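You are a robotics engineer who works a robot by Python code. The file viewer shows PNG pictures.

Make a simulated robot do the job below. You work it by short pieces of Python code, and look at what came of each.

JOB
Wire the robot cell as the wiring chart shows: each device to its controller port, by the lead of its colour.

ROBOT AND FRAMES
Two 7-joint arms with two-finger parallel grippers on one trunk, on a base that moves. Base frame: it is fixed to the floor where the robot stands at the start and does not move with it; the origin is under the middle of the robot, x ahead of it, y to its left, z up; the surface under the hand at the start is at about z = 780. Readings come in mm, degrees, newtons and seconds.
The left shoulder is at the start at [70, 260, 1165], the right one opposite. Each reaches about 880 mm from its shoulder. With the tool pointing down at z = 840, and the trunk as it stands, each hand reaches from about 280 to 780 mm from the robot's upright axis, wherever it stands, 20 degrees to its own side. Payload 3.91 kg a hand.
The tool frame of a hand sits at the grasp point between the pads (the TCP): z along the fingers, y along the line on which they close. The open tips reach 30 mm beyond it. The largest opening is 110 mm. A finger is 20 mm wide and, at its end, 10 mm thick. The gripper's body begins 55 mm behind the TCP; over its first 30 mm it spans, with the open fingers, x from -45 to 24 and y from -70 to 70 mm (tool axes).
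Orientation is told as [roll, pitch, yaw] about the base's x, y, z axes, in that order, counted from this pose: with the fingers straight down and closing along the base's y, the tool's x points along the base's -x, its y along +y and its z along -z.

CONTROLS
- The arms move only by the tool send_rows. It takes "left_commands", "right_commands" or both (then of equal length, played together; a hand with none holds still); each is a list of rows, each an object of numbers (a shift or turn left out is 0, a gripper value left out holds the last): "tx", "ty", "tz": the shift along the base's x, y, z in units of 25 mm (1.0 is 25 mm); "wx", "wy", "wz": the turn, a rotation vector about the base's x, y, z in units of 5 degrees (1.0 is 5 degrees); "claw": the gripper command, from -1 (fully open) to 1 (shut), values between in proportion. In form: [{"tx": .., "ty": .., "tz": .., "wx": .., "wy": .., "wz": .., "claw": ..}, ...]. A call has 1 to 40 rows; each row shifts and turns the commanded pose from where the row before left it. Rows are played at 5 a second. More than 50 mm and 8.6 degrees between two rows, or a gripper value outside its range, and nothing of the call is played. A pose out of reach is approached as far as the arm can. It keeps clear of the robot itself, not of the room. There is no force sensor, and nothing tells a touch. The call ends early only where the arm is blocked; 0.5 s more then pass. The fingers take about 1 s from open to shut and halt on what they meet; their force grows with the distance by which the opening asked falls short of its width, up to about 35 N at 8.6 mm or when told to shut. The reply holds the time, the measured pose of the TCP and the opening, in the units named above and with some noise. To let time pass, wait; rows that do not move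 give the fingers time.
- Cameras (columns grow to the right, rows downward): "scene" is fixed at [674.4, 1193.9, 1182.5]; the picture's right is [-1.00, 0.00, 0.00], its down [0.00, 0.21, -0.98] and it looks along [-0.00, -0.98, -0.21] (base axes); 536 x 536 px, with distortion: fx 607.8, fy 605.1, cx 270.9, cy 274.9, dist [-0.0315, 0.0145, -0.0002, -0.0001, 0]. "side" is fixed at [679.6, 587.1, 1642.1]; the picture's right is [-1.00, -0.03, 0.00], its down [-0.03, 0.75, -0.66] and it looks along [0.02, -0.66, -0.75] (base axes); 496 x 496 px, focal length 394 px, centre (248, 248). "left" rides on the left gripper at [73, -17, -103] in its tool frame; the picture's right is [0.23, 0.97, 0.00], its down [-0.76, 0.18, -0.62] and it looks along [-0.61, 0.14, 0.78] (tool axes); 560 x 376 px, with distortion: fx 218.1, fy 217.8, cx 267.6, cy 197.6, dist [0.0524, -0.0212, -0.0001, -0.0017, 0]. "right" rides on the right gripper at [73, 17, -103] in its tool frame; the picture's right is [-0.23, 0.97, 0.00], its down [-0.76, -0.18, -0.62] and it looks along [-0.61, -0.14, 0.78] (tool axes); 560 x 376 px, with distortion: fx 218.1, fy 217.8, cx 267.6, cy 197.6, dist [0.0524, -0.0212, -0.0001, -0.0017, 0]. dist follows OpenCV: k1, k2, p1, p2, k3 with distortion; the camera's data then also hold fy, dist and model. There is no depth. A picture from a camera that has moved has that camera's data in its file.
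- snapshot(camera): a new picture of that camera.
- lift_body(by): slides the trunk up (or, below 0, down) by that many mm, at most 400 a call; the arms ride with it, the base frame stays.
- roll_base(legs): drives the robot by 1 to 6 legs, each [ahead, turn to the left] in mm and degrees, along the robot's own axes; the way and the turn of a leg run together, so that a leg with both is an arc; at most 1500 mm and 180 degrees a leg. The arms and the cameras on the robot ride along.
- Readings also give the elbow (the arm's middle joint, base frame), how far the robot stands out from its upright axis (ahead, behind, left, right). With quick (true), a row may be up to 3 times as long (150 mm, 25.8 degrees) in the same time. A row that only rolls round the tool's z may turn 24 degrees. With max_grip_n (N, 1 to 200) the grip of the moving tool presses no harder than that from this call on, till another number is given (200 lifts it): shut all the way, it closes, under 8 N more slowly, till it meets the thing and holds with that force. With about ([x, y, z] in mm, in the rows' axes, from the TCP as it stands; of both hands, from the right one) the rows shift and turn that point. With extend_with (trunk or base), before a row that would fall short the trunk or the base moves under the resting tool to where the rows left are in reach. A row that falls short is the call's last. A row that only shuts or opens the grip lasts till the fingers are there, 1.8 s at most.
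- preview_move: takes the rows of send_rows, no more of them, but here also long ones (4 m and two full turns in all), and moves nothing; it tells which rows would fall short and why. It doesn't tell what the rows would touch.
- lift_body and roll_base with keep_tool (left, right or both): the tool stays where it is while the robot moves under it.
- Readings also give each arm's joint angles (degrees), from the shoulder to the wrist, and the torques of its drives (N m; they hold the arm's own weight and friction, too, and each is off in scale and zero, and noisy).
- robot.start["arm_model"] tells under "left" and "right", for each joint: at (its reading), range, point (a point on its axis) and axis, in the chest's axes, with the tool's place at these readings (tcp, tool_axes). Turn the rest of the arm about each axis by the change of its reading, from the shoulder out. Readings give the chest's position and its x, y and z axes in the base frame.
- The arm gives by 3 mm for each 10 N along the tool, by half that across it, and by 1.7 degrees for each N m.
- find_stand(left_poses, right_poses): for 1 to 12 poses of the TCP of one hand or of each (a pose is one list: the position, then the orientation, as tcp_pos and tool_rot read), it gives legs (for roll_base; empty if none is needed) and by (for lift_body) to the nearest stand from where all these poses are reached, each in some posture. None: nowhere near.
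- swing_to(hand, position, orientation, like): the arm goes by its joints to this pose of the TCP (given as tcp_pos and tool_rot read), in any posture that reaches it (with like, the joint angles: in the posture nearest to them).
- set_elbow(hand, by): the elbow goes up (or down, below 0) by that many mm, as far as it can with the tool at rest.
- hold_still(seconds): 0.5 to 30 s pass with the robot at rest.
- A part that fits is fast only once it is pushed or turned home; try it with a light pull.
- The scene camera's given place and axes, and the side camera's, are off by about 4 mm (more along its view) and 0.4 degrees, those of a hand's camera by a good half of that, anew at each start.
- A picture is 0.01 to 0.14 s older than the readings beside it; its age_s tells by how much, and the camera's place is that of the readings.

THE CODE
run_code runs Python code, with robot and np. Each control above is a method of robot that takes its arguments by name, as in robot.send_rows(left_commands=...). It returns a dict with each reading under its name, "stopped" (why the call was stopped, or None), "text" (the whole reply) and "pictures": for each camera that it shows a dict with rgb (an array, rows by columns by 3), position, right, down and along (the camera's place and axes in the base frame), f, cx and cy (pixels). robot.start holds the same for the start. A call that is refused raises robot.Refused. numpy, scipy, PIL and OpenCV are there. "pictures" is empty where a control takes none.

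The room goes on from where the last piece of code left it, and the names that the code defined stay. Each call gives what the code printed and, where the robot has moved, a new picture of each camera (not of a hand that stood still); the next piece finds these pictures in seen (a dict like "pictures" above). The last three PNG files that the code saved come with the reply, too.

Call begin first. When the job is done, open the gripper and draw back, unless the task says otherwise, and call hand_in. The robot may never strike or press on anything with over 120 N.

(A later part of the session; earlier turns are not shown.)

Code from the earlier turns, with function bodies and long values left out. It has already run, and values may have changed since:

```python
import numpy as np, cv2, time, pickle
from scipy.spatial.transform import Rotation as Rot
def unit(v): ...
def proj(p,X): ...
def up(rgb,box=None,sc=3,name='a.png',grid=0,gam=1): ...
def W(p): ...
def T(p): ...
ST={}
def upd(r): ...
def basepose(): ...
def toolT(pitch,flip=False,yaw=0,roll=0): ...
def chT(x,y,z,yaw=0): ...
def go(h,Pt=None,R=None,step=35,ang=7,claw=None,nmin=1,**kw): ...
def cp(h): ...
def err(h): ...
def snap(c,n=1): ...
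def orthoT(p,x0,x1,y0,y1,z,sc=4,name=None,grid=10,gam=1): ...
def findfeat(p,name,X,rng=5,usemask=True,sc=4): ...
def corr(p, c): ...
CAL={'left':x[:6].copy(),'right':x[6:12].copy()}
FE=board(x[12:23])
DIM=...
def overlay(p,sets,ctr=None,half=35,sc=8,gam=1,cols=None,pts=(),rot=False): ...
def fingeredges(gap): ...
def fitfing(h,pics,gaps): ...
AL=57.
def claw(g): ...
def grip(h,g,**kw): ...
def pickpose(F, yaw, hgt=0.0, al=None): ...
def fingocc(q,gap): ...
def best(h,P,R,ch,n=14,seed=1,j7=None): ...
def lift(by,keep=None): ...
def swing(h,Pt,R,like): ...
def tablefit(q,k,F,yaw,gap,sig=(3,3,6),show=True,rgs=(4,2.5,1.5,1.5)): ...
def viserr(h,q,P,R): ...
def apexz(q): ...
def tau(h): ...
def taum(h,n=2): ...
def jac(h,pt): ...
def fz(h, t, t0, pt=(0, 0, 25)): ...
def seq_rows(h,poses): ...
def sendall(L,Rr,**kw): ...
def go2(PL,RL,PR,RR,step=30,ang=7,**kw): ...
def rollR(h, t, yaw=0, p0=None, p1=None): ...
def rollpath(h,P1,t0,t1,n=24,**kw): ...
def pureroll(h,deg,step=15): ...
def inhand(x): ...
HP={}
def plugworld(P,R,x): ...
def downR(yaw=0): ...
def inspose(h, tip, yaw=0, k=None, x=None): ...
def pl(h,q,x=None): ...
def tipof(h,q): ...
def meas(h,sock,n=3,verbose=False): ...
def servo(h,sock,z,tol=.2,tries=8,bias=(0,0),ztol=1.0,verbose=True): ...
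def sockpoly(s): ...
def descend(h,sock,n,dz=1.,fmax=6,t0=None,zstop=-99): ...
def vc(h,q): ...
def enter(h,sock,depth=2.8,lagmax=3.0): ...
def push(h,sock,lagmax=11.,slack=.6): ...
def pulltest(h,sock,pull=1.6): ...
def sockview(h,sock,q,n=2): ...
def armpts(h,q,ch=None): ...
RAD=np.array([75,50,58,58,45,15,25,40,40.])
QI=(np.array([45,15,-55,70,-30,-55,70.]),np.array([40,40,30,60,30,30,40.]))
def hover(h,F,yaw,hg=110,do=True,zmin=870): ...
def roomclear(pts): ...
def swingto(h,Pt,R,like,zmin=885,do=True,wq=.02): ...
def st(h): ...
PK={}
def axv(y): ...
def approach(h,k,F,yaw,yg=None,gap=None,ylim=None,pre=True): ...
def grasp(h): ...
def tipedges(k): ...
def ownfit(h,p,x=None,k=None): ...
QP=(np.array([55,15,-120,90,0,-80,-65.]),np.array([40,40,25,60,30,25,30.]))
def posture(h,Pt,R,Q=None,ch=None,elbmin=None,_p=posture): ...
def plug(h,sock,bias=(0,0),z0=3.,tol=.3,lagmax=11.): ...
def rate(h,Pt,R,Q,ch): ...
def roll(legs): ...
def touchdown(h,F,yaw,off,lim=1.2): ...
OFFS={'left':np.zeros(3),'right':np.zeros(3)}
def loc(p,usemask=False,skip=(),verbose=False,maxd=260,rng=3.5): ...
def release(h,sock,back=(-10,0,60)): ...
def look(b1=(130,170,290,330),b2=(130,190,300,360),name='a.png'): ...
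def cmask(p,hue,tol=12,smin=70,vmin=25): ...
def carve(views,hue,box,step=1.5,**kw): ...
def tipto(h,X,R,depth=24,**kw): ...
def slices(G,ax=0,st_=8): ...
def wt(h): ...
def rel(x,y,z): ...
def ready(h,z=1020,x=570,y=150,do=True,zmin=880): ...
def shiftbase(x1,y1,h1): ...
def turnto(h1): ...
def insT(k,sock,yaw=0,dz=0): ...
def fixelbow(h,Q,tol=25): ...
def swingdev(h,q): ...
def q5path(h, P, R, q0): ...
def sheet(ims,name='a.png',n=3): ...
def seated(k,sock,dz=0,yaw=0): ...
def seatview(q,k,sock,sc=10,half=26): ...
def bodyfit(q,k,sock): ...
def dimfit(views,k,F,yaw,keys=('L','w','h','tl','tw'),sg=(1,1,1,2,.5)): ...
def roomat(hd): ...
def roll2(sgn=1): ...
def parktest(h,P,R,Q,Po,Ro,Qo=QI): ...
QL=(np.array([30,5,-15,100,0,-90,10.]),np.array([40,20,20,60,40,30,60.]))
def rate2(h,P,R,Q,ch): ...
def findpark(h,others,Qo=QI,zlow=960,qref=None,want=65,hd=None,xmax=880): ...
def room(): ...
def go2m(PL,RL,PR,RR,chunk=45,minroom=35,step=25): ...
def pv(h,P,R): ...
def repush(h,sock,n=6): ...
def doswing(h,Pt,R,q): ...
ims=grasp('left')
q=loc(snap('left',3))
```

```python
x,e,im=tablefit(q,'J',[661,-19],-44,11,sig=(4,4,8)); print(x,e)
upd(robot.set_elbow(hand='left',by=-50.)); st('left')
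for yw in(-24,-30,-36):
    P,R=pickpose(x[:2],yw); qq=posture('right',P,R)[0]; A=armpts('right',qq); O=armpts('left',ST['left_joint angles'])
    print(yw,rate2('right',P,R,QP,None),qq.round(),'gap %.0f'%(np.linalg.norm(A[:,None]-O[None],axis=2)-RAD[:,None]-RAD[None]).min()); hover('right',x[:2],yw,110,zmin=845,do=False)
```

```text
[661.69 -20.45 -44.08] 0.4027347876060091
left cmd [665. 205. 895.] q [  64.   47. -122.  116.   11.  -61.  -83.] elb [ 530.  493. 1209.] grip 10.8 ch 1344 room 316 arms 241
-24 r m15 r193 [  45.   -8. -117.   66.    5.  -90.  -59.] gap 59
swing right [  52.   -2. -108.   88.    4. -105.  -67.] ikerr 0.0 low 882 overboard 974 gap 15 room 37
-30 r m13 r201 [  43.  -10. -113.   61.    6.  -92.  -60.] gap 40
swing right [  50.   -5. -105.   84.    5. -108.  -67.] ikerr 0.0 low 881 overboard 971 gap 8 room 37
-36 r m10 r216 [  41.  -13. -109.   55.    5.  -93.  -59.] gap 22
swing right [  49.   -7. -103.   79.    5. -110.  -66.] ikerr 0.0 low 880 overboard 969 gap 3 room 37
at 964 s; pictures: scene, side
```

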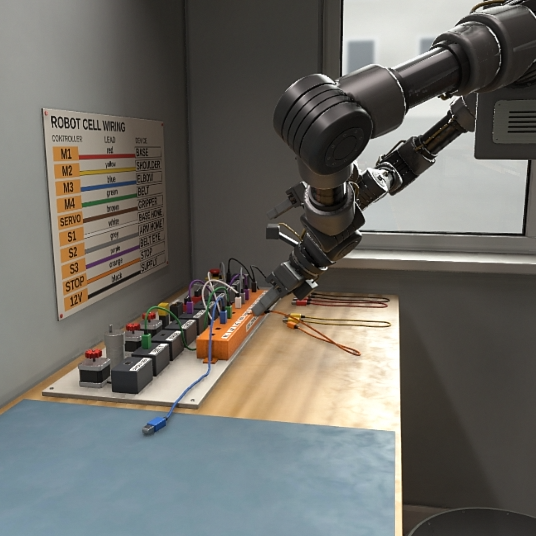

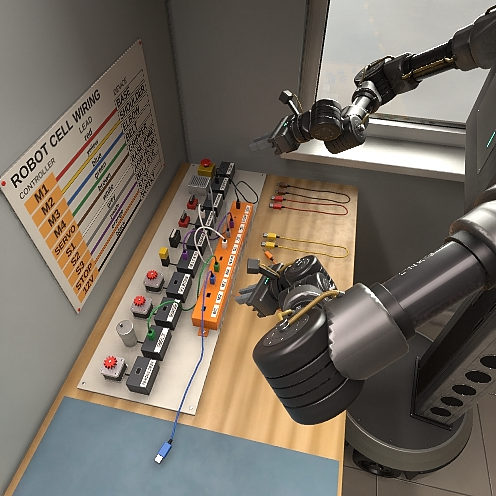

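```python
hover('right',x[:2],-16,110,zmin=845)
ims=approach('right','J',x[:2],x[2],ylim=(-22,22)); a=PK['right']
ims+=approach('right','J',a['F'],a['yaw'],ylim=(-34,34),pre=False); sheet(ims)
```

```text
swing right [  55.    0. -111.   93.    3. -100.  -67.] ikerr 0.0 low 882 overboard 977 gap 28 room 37
right cmd [628. -11. 914.] q [  56.    0. -114.   94.   10. -100.  -72.] elb [ 486. -260. 1120.] grip 18.8 ch 1343 room 175 arms 28
 fit 45 [662.02 -19.73 -44.23] 0.42 ng 8 viserr [ 2.22  0.36 -1.07]
 fit 20 [662.02 -20.02 -44.72] 0.45 ng 5 viserr [-0.77 -0.52 -2.36]
right cmd [635.  -2. 824.] q [  47.   -7. -117.   70.   10.  -91.  -66.] elb [ 451. -210. 1079.] grip 29.9 ch 1343 room 192 arms 46
 fit 20 [662.6  -19.59 -43.34] 0.52 ng 6 viserr [ 1.31  0.62 -2.77]
right cmd [635.   1. 824.] q [  43.  -11. -110.   62.   11.  -96.  -65.] elb [ 436. -178. 1069.] grip 24.7 ch 1343 room 207 arms 22
at 972 s; pictures: scene, right, side, a.png
```

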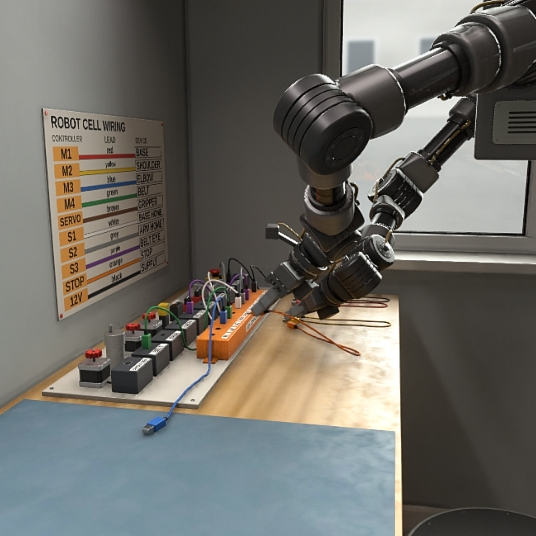

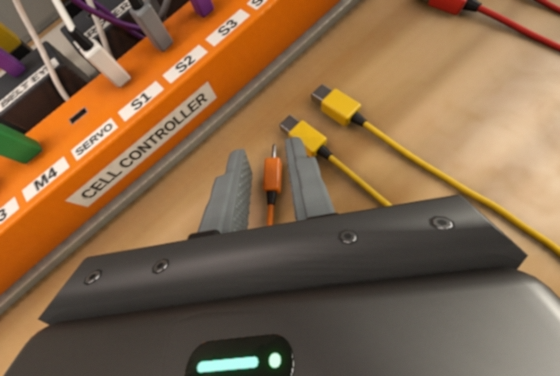

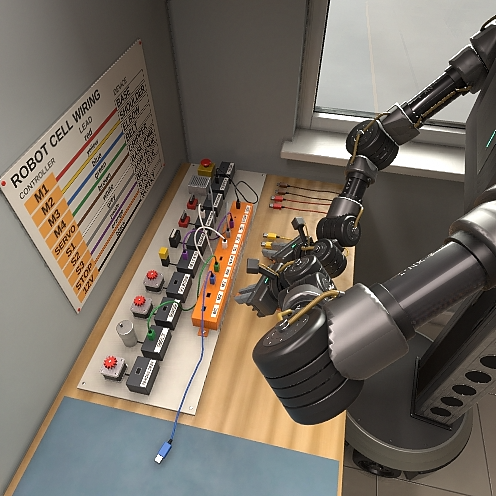

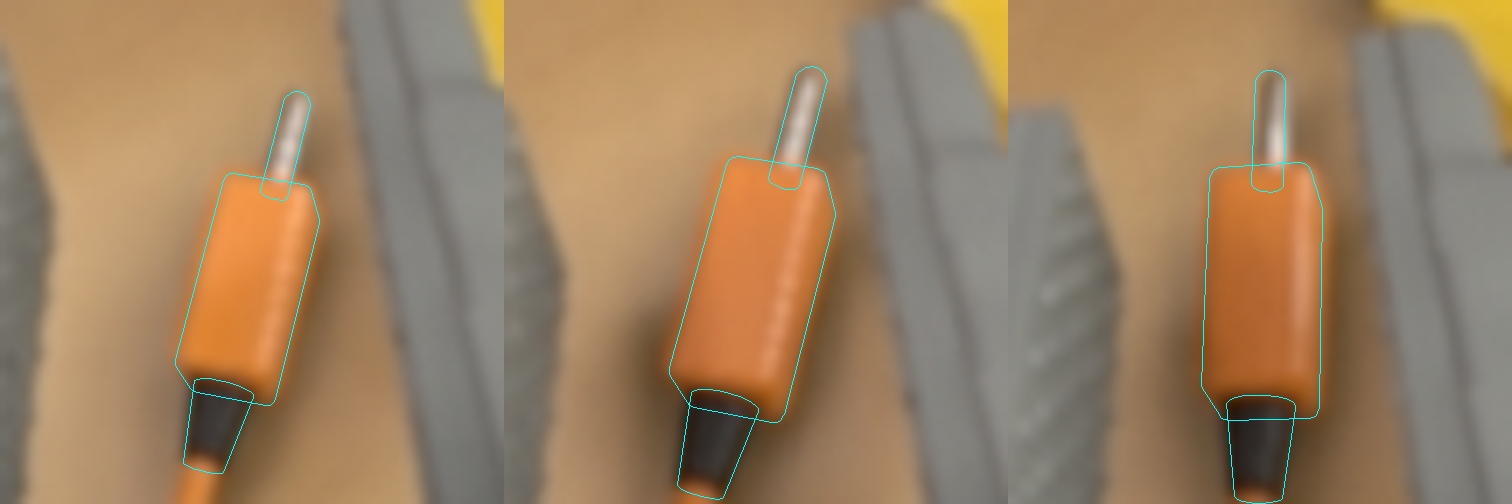

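```python
ims=grasp('right'); sheet(ims)
assert 9.5<ST['right_finger_gap']<12 and HP['right']['k']=='J' and HP['right']['q1'] is not None
go2m([690,215,935],toolT(42,True,-14),[660,-20,900],toolT(48,True,-18)); st('left'); st('right')
go2m([755,185,1030],toolT(40,True,-12),[750,-65,1030],toolT(40,True,-10)); st('left'); st('right')
print(robot.preview_move(left_commands=pureroll('left',-180),right_commands=pureroll('right',180))['text'])
```

```text
touch [(1.8, -0.5), (1.2, 0.1), (0.6, 0.7), (-0.0, 3.3)]
 apex [651.19  -9.04 782.43] [650.35  -9.05 782.25] 4 grip 10.8
 inhand [16.62  3.35  0.2 ] [0.] [16.6   3.35  0.2 ] [0.]
room [179, 157]
left cmd [690. 215. 935.] q [  72.   50. -115.  118.  -17.  -57.  -64.] elb [ 538.  503. 1245.] grip 10.8 ch 1342 room 289 arms 53
right cmd [660. -20. 900.] q [ 47.   3. -95.  88.   2. -92. -80.] elb [ 457. -276. 1083.] grip 10.8 ch 1342 room 157 arms 53
room [148, 141, 141, 150]
left cmd [ 755.  185. 1030.] q [  87.   41. -108.  114.  -53.  -46.  -32.] elb [ 585.  454. 1319.] grip 10.8 ch 1342 room 227 arms 63
right cmd [ 750.  -65. 1030.] q [  40.    0.  -47.   93.  -15.  -94. -116.] elb [ 437. -258. 1064.] grip 10.8 ch 1342 room 150 arms 63
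every row is in reach
at 990 s; pictures: scene, right, left, side, a.png
```

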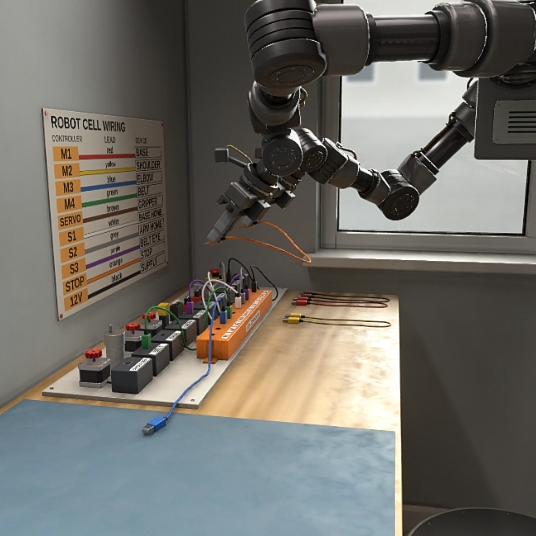

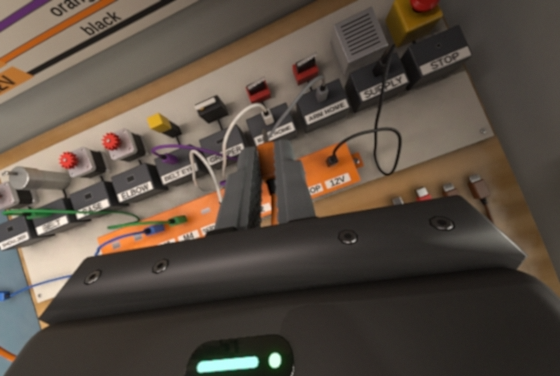

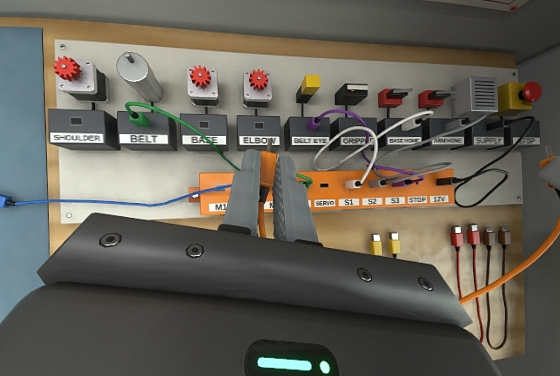

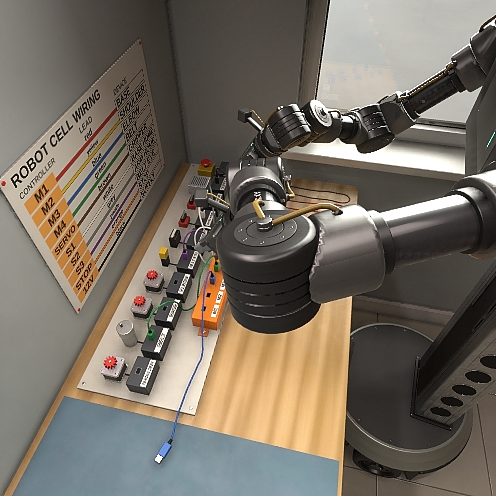

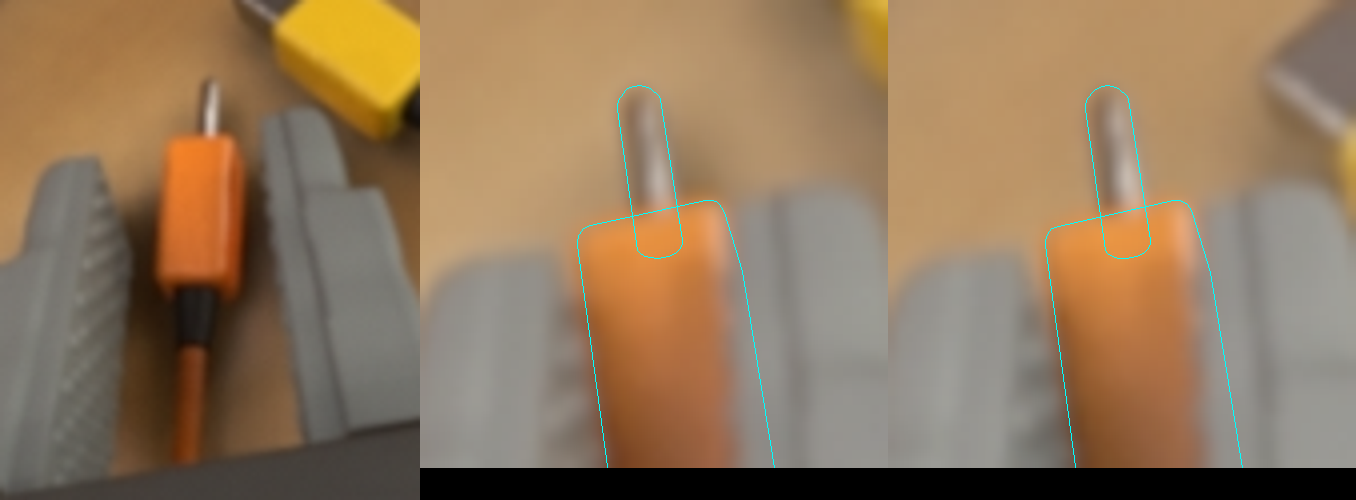

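```python
go('left',cp('left')+[5,0,0],toolT(54,True,-8),step=20); upd(robot.set_elbow(hand='left',by=-290.)); st('left')
go('left',cp('left')+[-10,-10,0],toolT(40,True,-8),step=20); st('left')
roll2(); print(err('left'),err('right'))
look((140,130,320,310),(160,170,340,350))
```

```text
left cmd [ 760.  185. 1030.] q [  14.   20.  -16.  118.  -13.  -74. -143.] elb [ 384.  372. 1001.] grip 10.8 ch 1343 room 217 arms 63
left cmd [ 750.  175. 1030.] q [  18.   -6.    8.  116.  -34.  -94. -156.] elb [389. 218. 992.] grip 10.8 ch 1342 room 232 arms 50
right cmd [ 750.  -65. 1030.] q [ 41.   1. -58.  92.  22. -94. -52.] elb [ 442. -262. 1069.] grip 10.8 ch 1342 room 153 arms 121
right cmd [ 750.  -65. 1030.] q [ 45.  -2. -68.  87.  64. -94.   5.] elb [ 459. -242. 1086.] grip 10.8 ch 1344 room 177 arms 52
left cmd [ 750.  175. 1030.] q [ 18.   8. -17. 116.  22. -93.  -3.] elb [403. 296. 995.] grip 10.8 ch 1344 room 231 arms 52
(array([-0.04,  1.25,  0.2 ]), array([ 0.03,  0.2 , -0.1 ])) (array([-0.19,  0.25,  0.2 ]), array([ 0.13, -0.13,  0.13]))
at 998 s; pictures: scene, right, left, side, a.png
```

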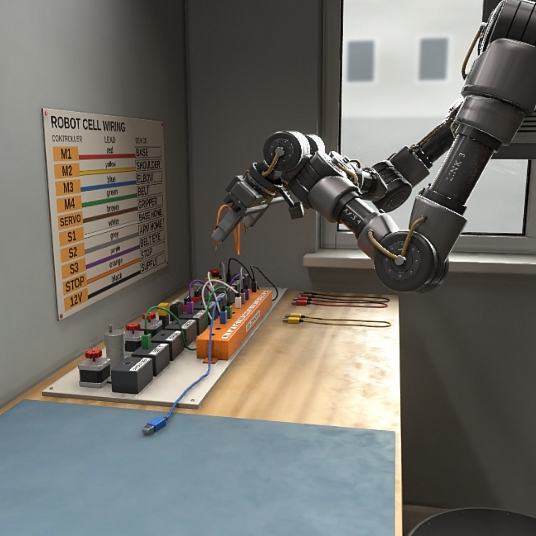

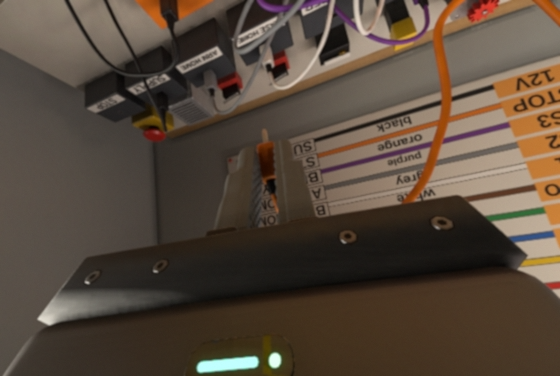

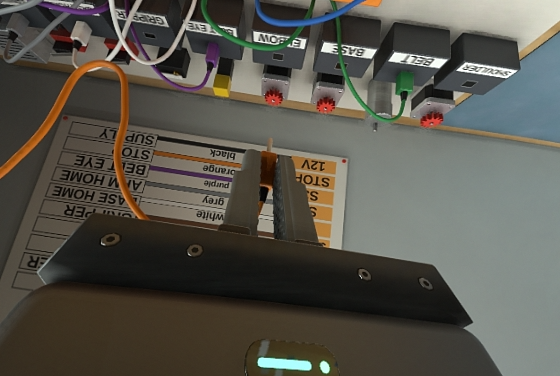

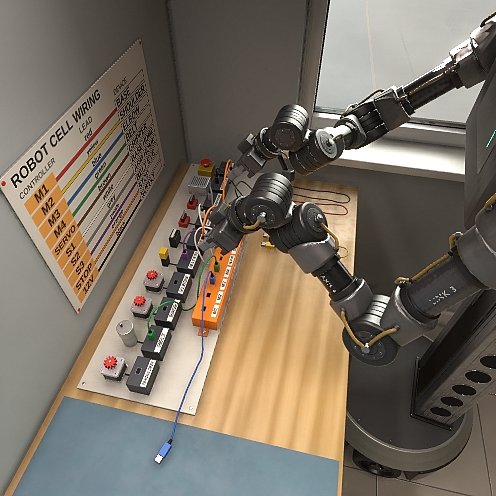

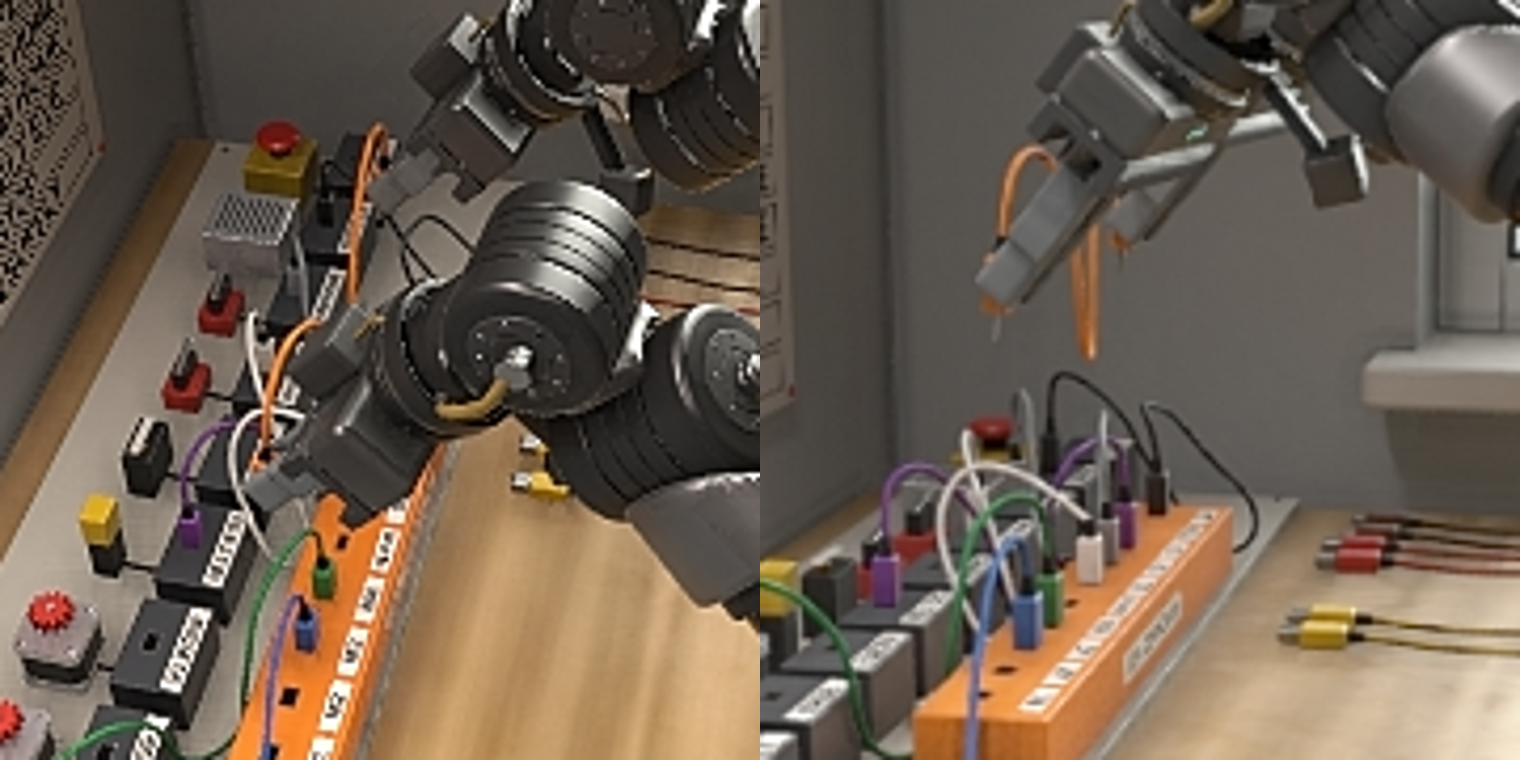

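```python
for yw in(-12,-20,-28):
  for dz in(150,0):
    P,R=inspose('right',FE['dSTOP']+[0,0,dz],yw); ch=chT(*basepose()[:2],1345 if dz else 1300,basepose()[2])
    print(yw,dz,rate2('right',P,R,QI,ch),rate2('right',P,R,QL,ch),posture('right',P,R,QL,ch)[0].round())
PL_,RL_=inspose('left',[795,-35,828.7+190],-10); PR_,RR_=inspose('right',[861,-280,828.7+170],-20)
go2m(PL_,RL_,PR_,RR_,chunk=35); st('left'); st('right')
```

```text
-12 150 r m30 r36 r m24 r46 [ 41.   1.  -8.  75.   0. -84.  10.]
-12 0 r m34 r46 r m26 r46 [ 37.   3. -11.  63.  -4. -67.  17.]
-20 150 r m33 r52 r m26 r56 [ 42.   3. -16.  74.   4. -85.  21.]
-20 0 r m35 r56 r m26 r56 [ 38.   3. -17.  62.   5. -68.  22.]
-28 150 r m31 r66 r m28 r66 [ 45.   5. -22.  72.   6. -86.  32.]
-28 0 r m35 r66 r m25 r66 [ 40.   2. -23.  59.  12. -70.  28.]
room [170, 166, 164, 165, 151, 122, 93]
left cmd [ 774.  -32. 1069.] q [  40.   -3.  -41.   94.   19. -101.   21.] elb [ 508.  195. 1070.] grip 10.8 ch 1342 room 211 arms 27
right cmd [ 841. -273. 1049.] q [ 46.  -3. -24.  71.  49. -86. -15.] elb [ 474. -255. 1101.] grip 10.8 ch 1342 room 93 arms 27
at 1005 s; pictures: scene, right, left, side
```

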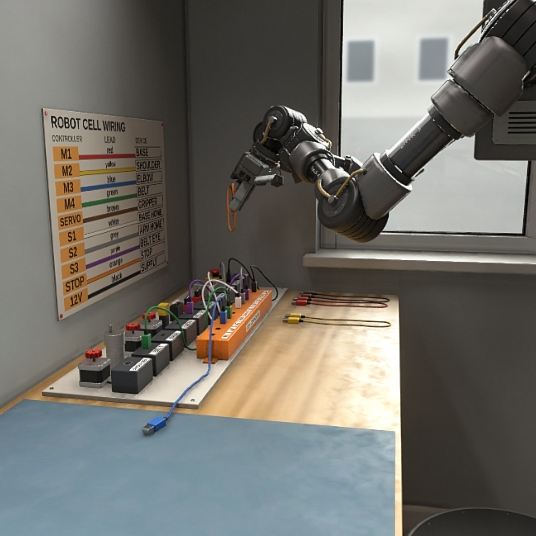

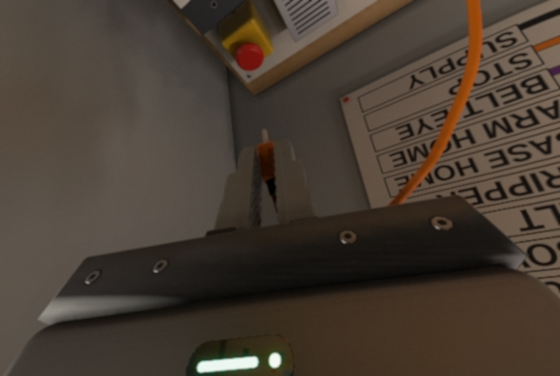

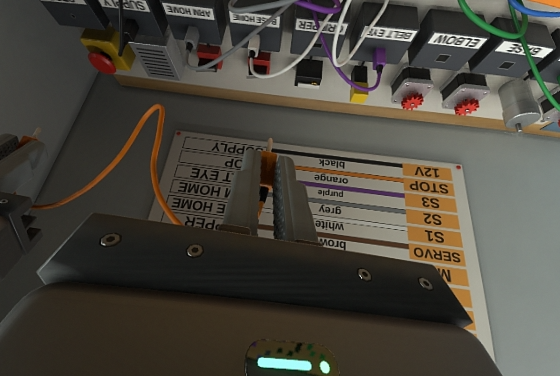

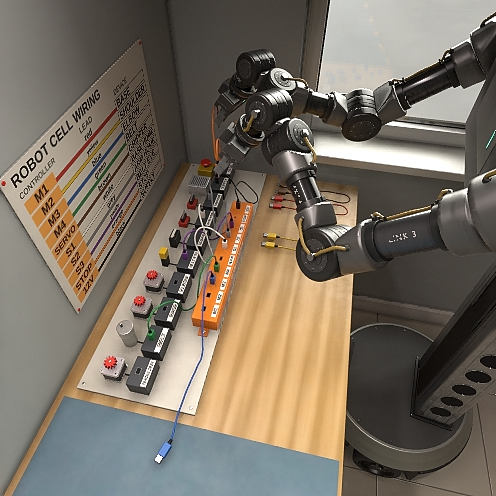

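```python
src='''
def meas(h,sock,n=3,verbose=False):
    q=loc(snap(h,n),skip=(sock,) if not HP[h].get('see') else (),verbose=verbose); t,B=tipof(h,q)
    rot=T(np.degrees(Rot.from_matrix(B@downR(HP[h].get('yaw',0)).T).as_rotvec())); d=t-FE[sock]
    if 0<q['ng']<3 and HP[h].get('inxy') is not None:   # in the hole: x is known, so slide along the line of sight
        v=np.mean([unit(FE[n]-T(q['position'])) for n,e in q['feat']],0); d=d-v*(d[0]-HP[h]['inxy'][0])/v[0]
    return d,rot,q
def push(h,sock,lagmax=11.,slack=.6):
    tl=DIM[HP[h]['k']]['tl']; o=HP[h]['o']; log=[]; zs=[]; ok=False; c0=None
    for i in range(26):
        go(h,cp(h)-[0,0,1.5],check=False); d,rot,q=meas(h,sock,2); zs.append(d[2])
        if c0 is None: c0=vc(h,q)[2]-o[2]-(d[2]-cp(h)[2])
        lag=c0+d[2]-cp(h)[2]
        if q['ng']>=3: HP[h]['inxy']=d[:2].copy()
        log.append('(%.1f %.1f %.1f|%.1f n%d)'%(*d,lag,q['ng']))
        if q['ng']<1: print('no features'); break
        if d[2]<-(tl-slack-1) and len(zs)>1 and zs[-2]-zs[-1]<.15 and lag>7: ok=True; break
        if lag>lagmax: break
    print(' push',*log); return ok,d,q,lag
'''
open('lib35.py','w').write(src); exec(src)
HP['right']['yaw']=-18
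PL_,RL_=inspose('left',[795,-55,828.7+190],-8); PR_,RR_=inspose('right',FE['dSTOP']+[0,0,160],-18)
go2m(PL_,RL_,PR_,RR_,chunk=25); lift(-40); st('left'); st('right')
PL_,RL_=inspose('left',[795,-65,828.7+140],-8); PR_,RR_=inspose('right',FE['dSTOP']+[0,0,25],-18)
go2m(PL_,RL_,PR_,RR_,chunk=30,step=15); st('left'); st('right')
d,rot,q=meas('right','dSTOP',verbose=True); print(d,rot,q['ng'])
x,r,im=ownfit('right',q); print(x,r)
sheet([im,sockview('right','dSTOP',q)])
```

```text
room [73, 54]
left cmd [ 772.  -52. 1031.] q [  43.   -4.  -45.   90.   22. -100.   24.] elb [ 514.  183. 1044.] grip 10.8 ch 1305 room 211 arms 41
right cmd [ 842. -309. 1000.] q [ 45.  -3. -15.  71.  43. -83. -20.] elb [ 467. -260. 1058.] grip 10.8 ch 1305 room 54 arms 41
room [54, 54, 54, 52]
left cmd [ 774.  -62. 1019.] q [ 42.  -6. -46.  86.  21. -98.  25.] elb [ 511.  175. 1043.] grip 10.8 ch 1305 room 211 arms 41
right cmd [ 842. -310.  904.] q [ 40.  -8.  -2.  62.  32. -66. -18.] elb [ 447. -230. 1036.] grip 10.8 ch 1305 room 52 arms 41
loc [-0.57 -0.65 -0.38  0.02 -0.01 -0.01] [('L_dSTOP', 0.02)]
loc [-0.57 -0.65 -0.38  0.02 -0.01 -0.01] [('L_dSTOP', 0.02)]
[-2.2  -1.63 26.01] [ 0.36  0.25 -0.02] 1
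[15.81  3.35  0.2   0.    0.    0.  ] [-0.03]
at 1011 s; pictures: scene, right, left, side, a.png
```

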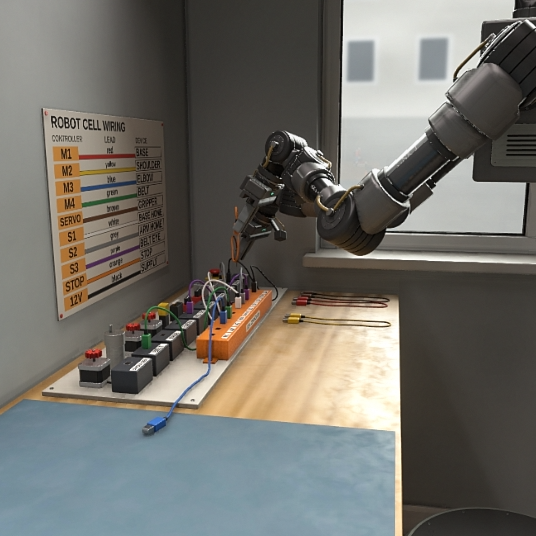

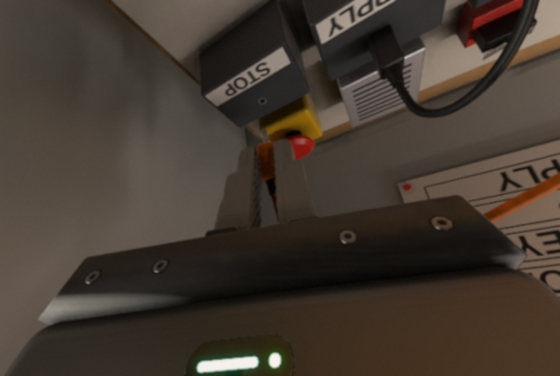

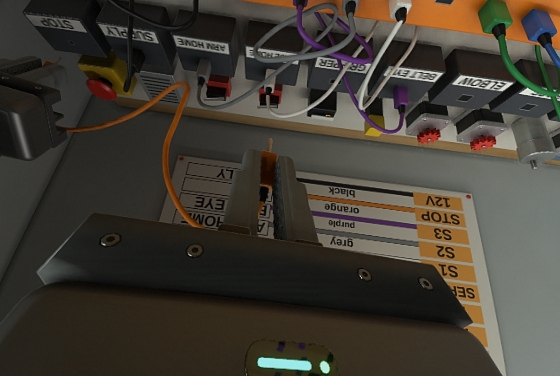

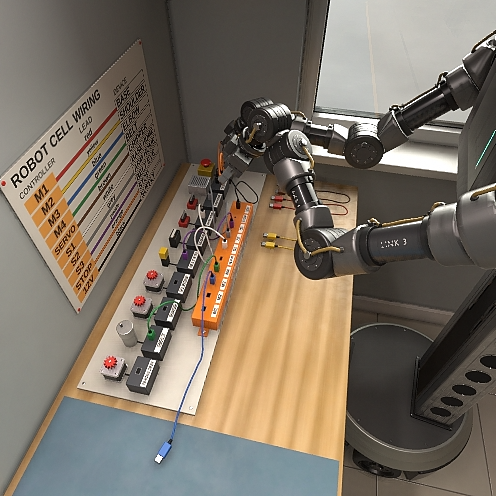

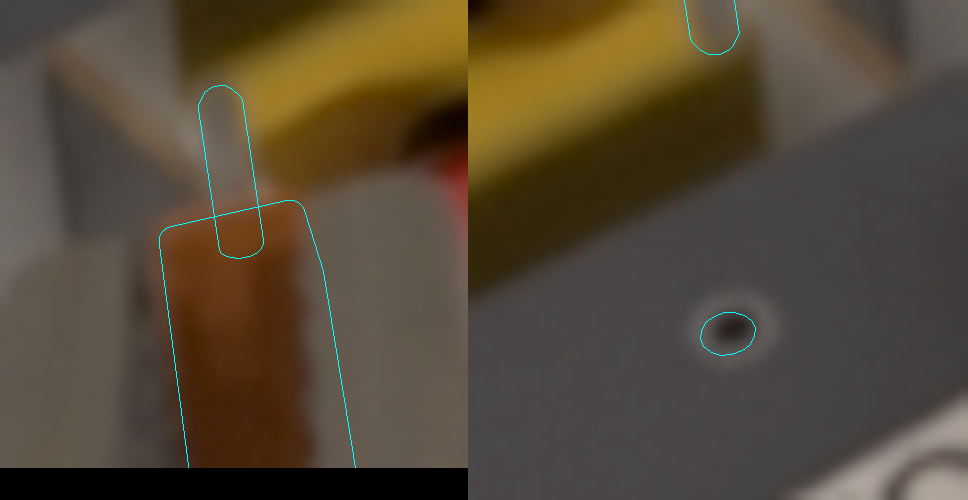

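```python
HP['right']['yaw']=-10; HP['right']['see']=True
P,R=inspose('right',FE['dSTOP']+[2,1.5,9],-10); go2m(None,None,P,R,chunk=10,step=8); st('right')
d,rot,q=meas('right','dSTOP',verbose=True); print(d,rot,q['ng'])
for n in('L_SUPPLY','L_ARMHOME','L_dSTOP','dSTOP','L_BASEHOME'):
    Y,uv,s=findfeat(q,n,FE[n],3,False); print(n,FE[n],Y-FE[n],round(s,2))
ql=loc(snap('left',4),verbose=True)
x,r,im=ownfit('right',q); print(x,r)
sheet([im,sockview('right','dSTOP',q),overlay(ql,pl('right',q)+[sockpoly('dSTOP')],ctr=proj(ql,W(FE['dSTOP']+[0,0,15])),half=25,sc=10,gam=.6,rot=True)])
```

```text
room [49, 45]
right cmd [ 843. -311.  888.] q [ 38.  -8.   4.  61.  22. -65. -22.] elb [ 441. -230. 1031.] grip 10.8 ch 1305 room 45 arms 66
loc [-0.86 -0.79 -0.25  0.04  0.01 -0.02] [('dSTOP', 0.11), ('L_dSTOP', 0.64)]
loc [-0.86 -0.79 -0.25  0.04  0.01 -0.02] [('dSTOP', 0.11), ('L_dSTOP', 0.64)]
[ 1.06 -0.11  9.  ] [0.24 0.27 0.27] 1
L_SUPPLY [ 839.59 -236.62  828.71] [ 0.14 -0.58  0.  ] -1
L_ARMHOME [ 839.46 -156.62  828.71] [-2.25  3.    0.  ] -1
L_dSTOP [ 839.73 -316.62  828.71] [0.08 0.42 0.  ] 0.86
dSTOP [ 861.83 -316.58  828.71] [ 0.03 -0.08  0.  ] 0.88
L_BASEHOME [839.33 -76.62 828.71] [3. 3. 0.] -1
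loc [0. 0. 0. 0. 0. 0.] []
loc [0. 0. 0. 0. 0. 0.] []
[18.17  3.35  0.2   0.    0.    0.  ] [-0.12]
at 1013 s; pictures: scene, right, side, a.png
```

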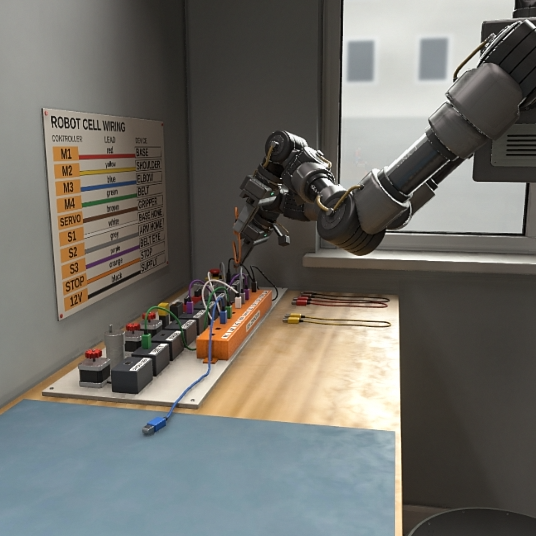

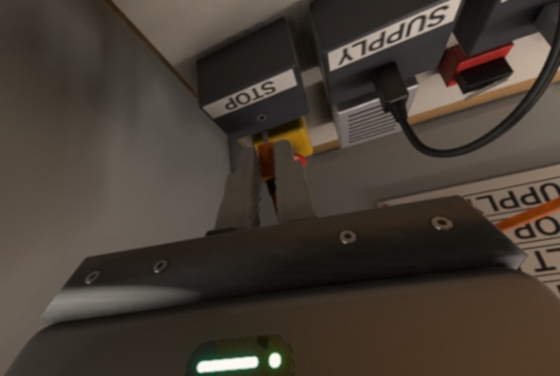

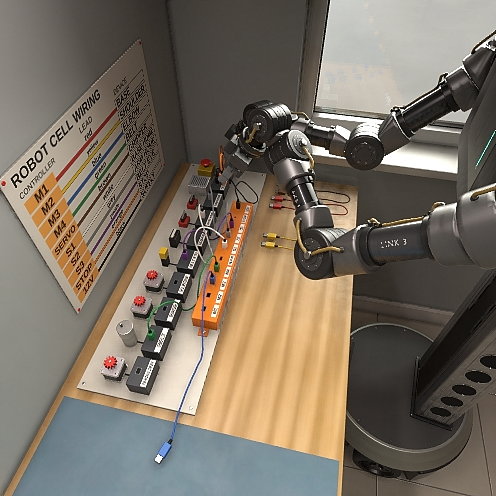

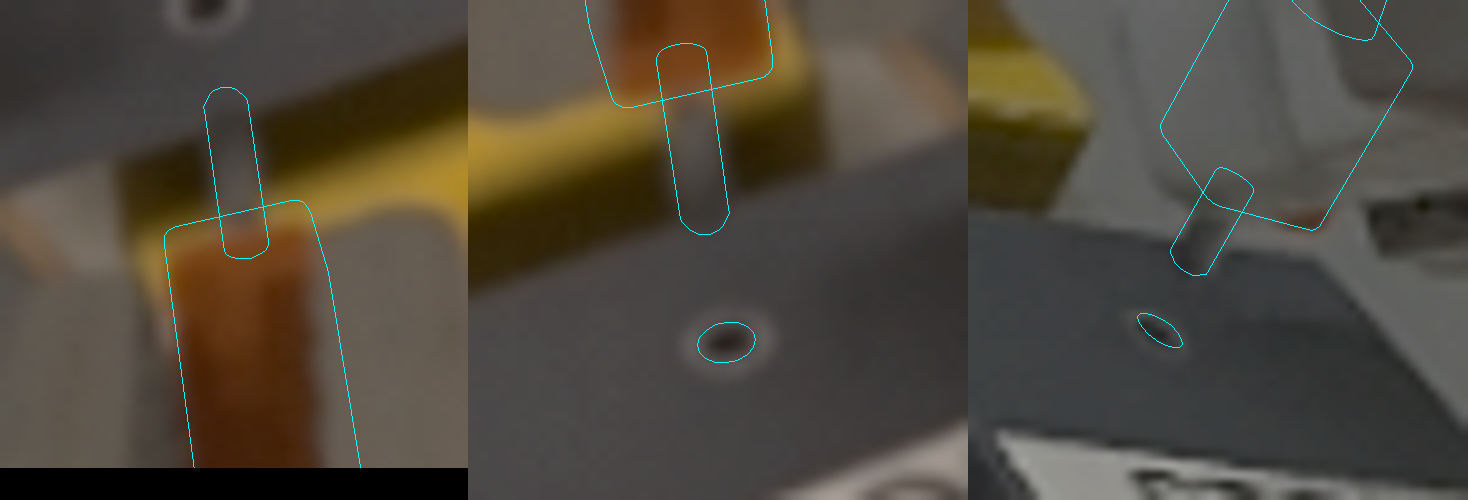

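```python
src=open('lib16.py').read(); src=src[src.index('def servo'):src.index('def sockpoly')].replace("q['ng']<3","q['ng']<HP[h].get('minf',3)")
s2=open('lib17.py').read(); s2=s2[s2.index('def enter'):s2.index('def push')].replace("q['ng']<3","q['ng']<HP[h].get('minf',3)")
open('lib36.py','w').write(src+s2); exec(src+s2)
HP['right']['minf']=1
d,q=servo('right','dSTOP',4.5,tol=.3,tries=6)
ql=snap('left',6); ql=corr(dict(ql,position=ql['position']+OFFS['left']),CAL['left']); Y,uv,s=findfeat(ql,'dSTOP',FE['dSTOP'],3,False); print(Y-FE['dSTOP'],s)
sheet([sockview('right','dSTOP',q),overlay(ql,pl('right',q)[1:2]+[sockpoly('dSTOP')],ctr=proj(ql,W(FE['dSTOP']+[0,0,8])),half=14,sc=25,gam=.5,rot=True),overlay(ql,[],ctr=proj(ql,W(FE['dSTOP']+[0,0,8])),half=14,sc=25,gam=.5,rot=True)])
```

```text
servo [ 1.05 -0.12  9.  ] [0.24 0.28 0.27] 1
 servo [ 0.23 -0.89  4.79] [0.25 0.16 0.24] 1
 servo [-1.05  0.05  4.61] [0.31 0.15 0.21] 1
 servo [-0.98  0.11  4.57] [0.31 0.16 0.21] 1
 servo [ 0.53 -0.03  4.19] [0.26 0.18 0.22] 1
 servo [-0.69  0.46  4.06] [0.33 0.24 0.24] 1
[-0.5   1.45  0.  ] 0.65609145
at 1015 s; pictures: scene, right, side, a.png
```

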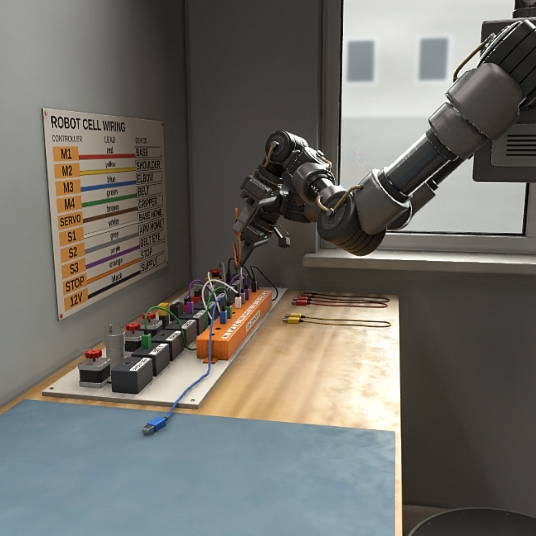

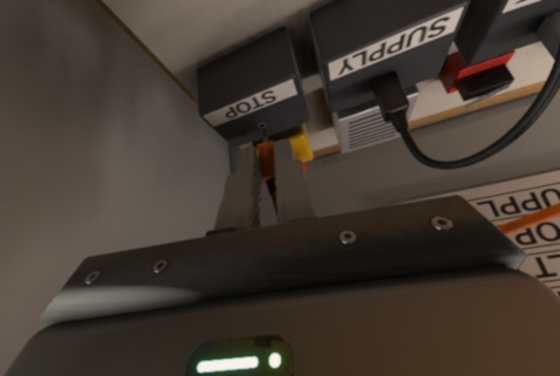

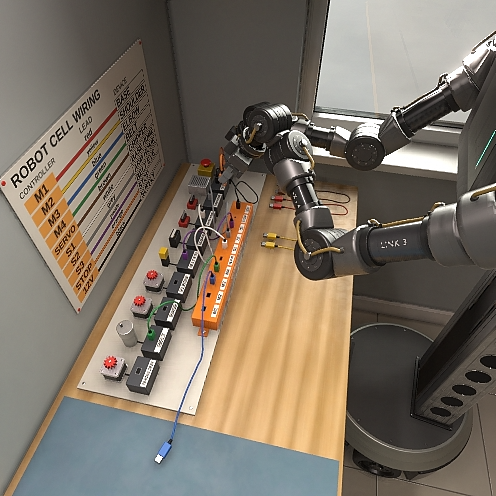

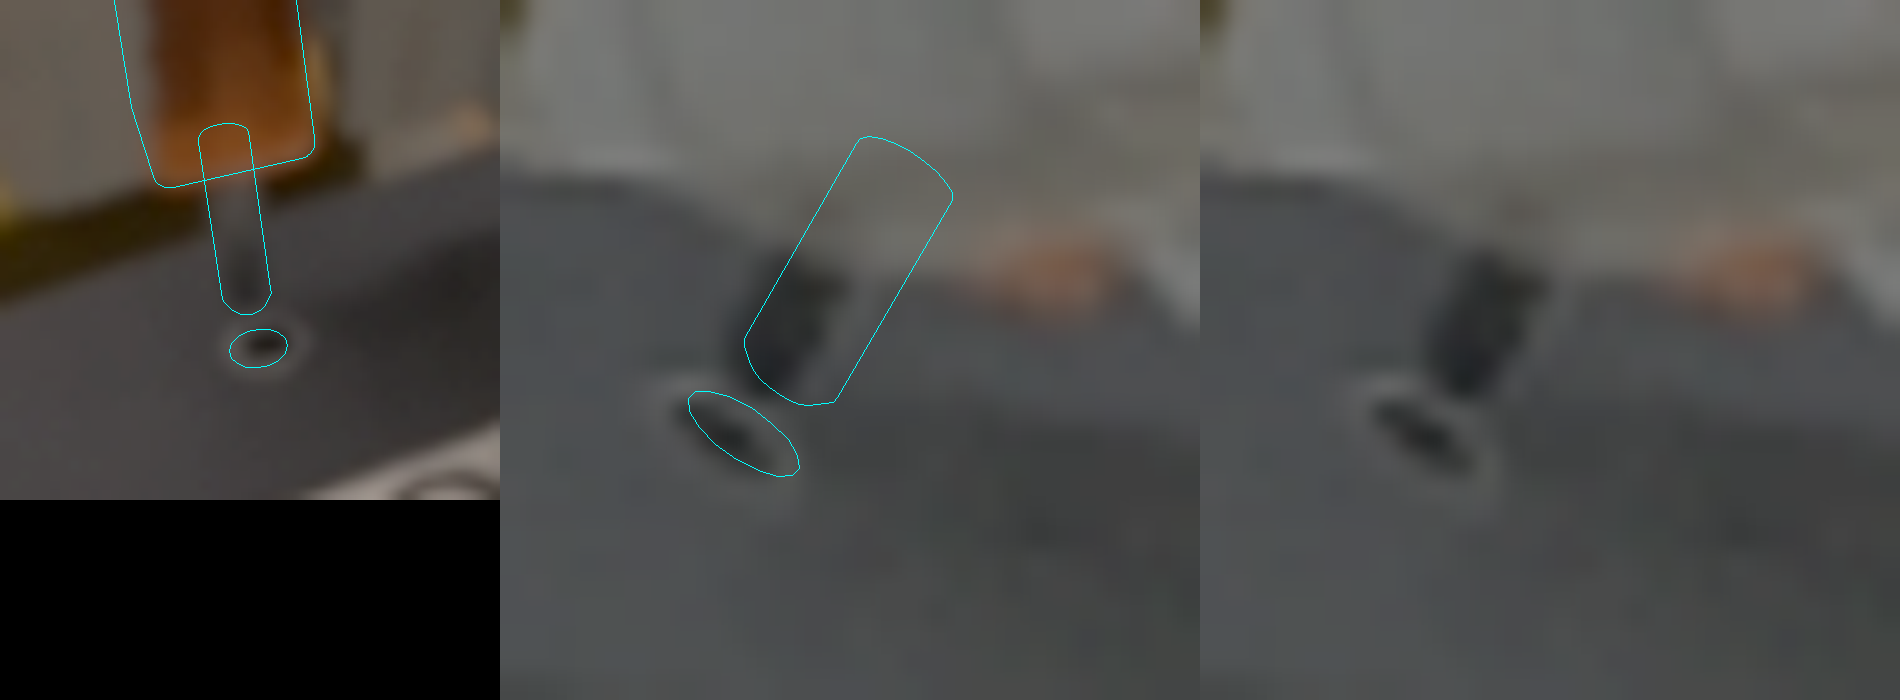

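```python
HP['right']['see']=False
go('right',cp('right')+[0,-.3,-1],check=False)
ok,d,q=enter('right','dSTOP'); ims=[sockview('right','dSTOP',q)]; print(ok)
if ok:
    HP['right']['inxy']=np.array([0,-.35])
    ok,d,q,lag=push('right','dSTOP',10.); ims.append(sockview('right','dSTOP',q,1)); print(ok)
    if ok: ok,q=pulltest('right','dSTOP')
    else: go('right',cp('right')+[0,0,max(0,lag-1)],step=3,check=False)
else: go('right',cp('right')+[0,0,2],check=False)
print(ok); sheet(ims); st('right')
```

```text
enter (-1.1 0.3 3.4|0.4) (-0.0 0.5 1.7|-0.3) (-0.4 0.4 2.0|0.9) (1.1 1.0 -1.1|-1.1) (1.1 0.6 -2.5|-1.5) (0.9 0.4 -2.9|-0.9)
True
 push (0.0 -0.0 -3.0|0.7 n1) (0.0 0.0 -4.2|1.0 n1) (0.0 0.0 -4.6|2.2 n1) (0.0 -0.0 -7.0|1.2 n1) (0.0 -0.2 -7.6|2.2 n1) (-0.0 -0.0 -8.3|3.0 n1) (0.0 -0.1 -8.6|4.2 n1) (0.0 -0.1 -9.4|4.8 n1) (0.0 -0.1 -9.7|6.0 n1) (0.0 -0.0 -10.0|7.2 n1) (0.0 -0.1 -13.2|5.5 n1) (0.0 -0.1 -14.5|5.7 n1) (-0.0 -0.2 -14.5|7.3 n1)
True
 pull: depth 14.46 14.34 14.58  force 1.9 [  0.     0.   -14.58]
True
right cmd [ 845. -310.  863.] q [ 38.  -8.   6.  58.  20. -61. -21.] elb [ 441. -231. 1030.] grip 10.8 ch 1305 room 44 arms 74
at 1026 s; pictures: scene, right, side, a.png
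```

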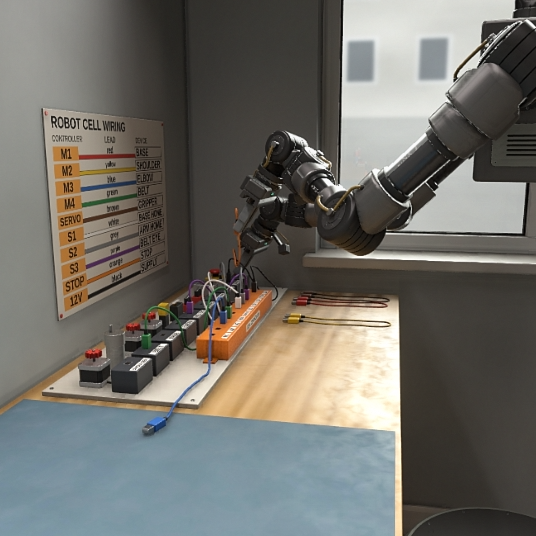

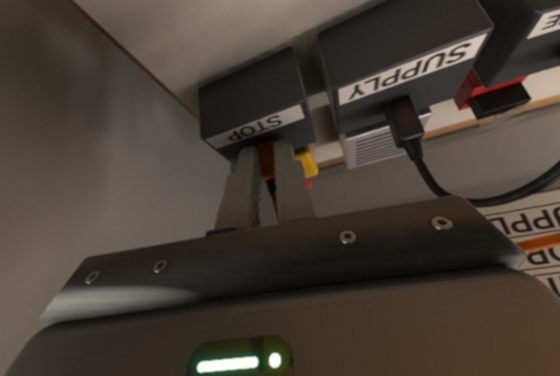

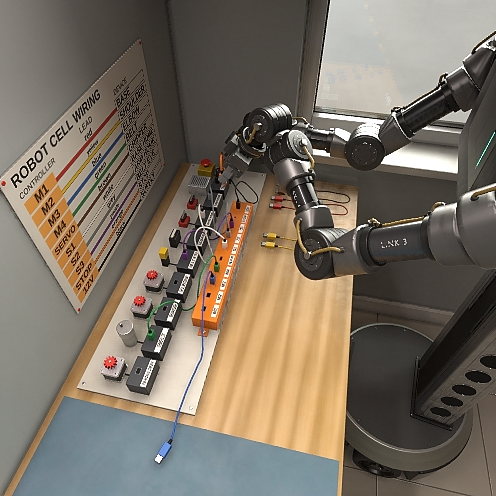

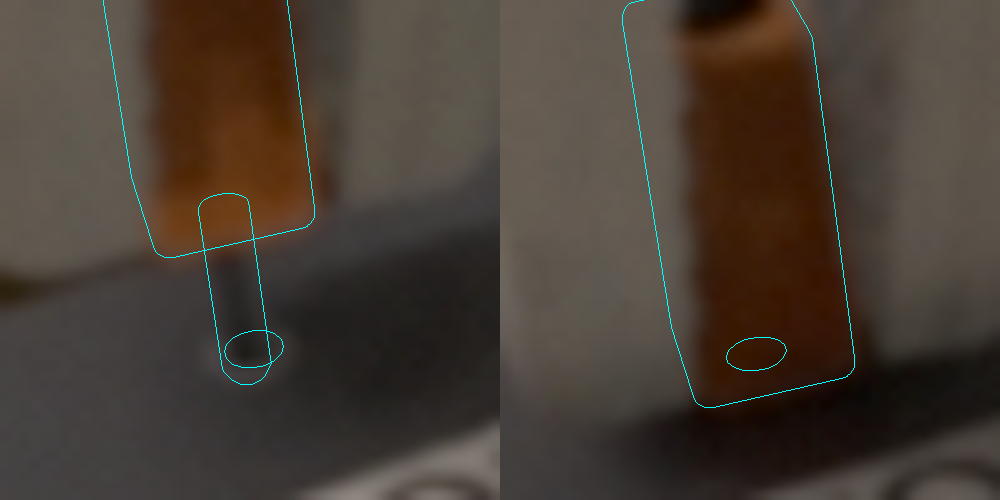

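```python
release('right','dSTOP',back=(-10,3,65)); r=snap('right',2); st('right')
go2m(None,None,cp('right')+[0,5,60],toolT(40,False,-20),chunk=30); st('right')
go('left',*inspose('left',[785,-88,828.7+110],0),step=15); upd(robot.hold_still(seconds=.5)); st('left')
l=snap('left',3); sheet([np.array(up(l['rgb'][::-1,::-1],(200,150,560,376),3,None,gam=.7)),np.array(up(r['rgb'][::-1,::-1],(60,150,360,376),3,None,gam=.6))],'b.png')
look((170,130,280,240),(180,210,300,330))
```

```text
right cmd [ 826. -307.  946.] q [ 37.  -5.  -4.  75.  29. -78. -22.] elb [ 432. -243. 1022.] grip 18.8 ch 1305 room 48 arms 59
room [53, 58, 65]
right cmd [ 826. -302. 1006.] q [ 40.   1. -22.  81.  44. -82. -13.] elb [ 440. -277. 1031.] grip 18.8 ch 1305 room 65 arms 40
left cmd [764. -88. 989.] q [ 44.  -7. -54.  80.  26. -96.  36.] elb [ 513.  162. 1051.] grip 10.8 ch 1305 room 220 arms 24
at 1033 s; pictures: scene, right, left, side, b.png, a.png
```

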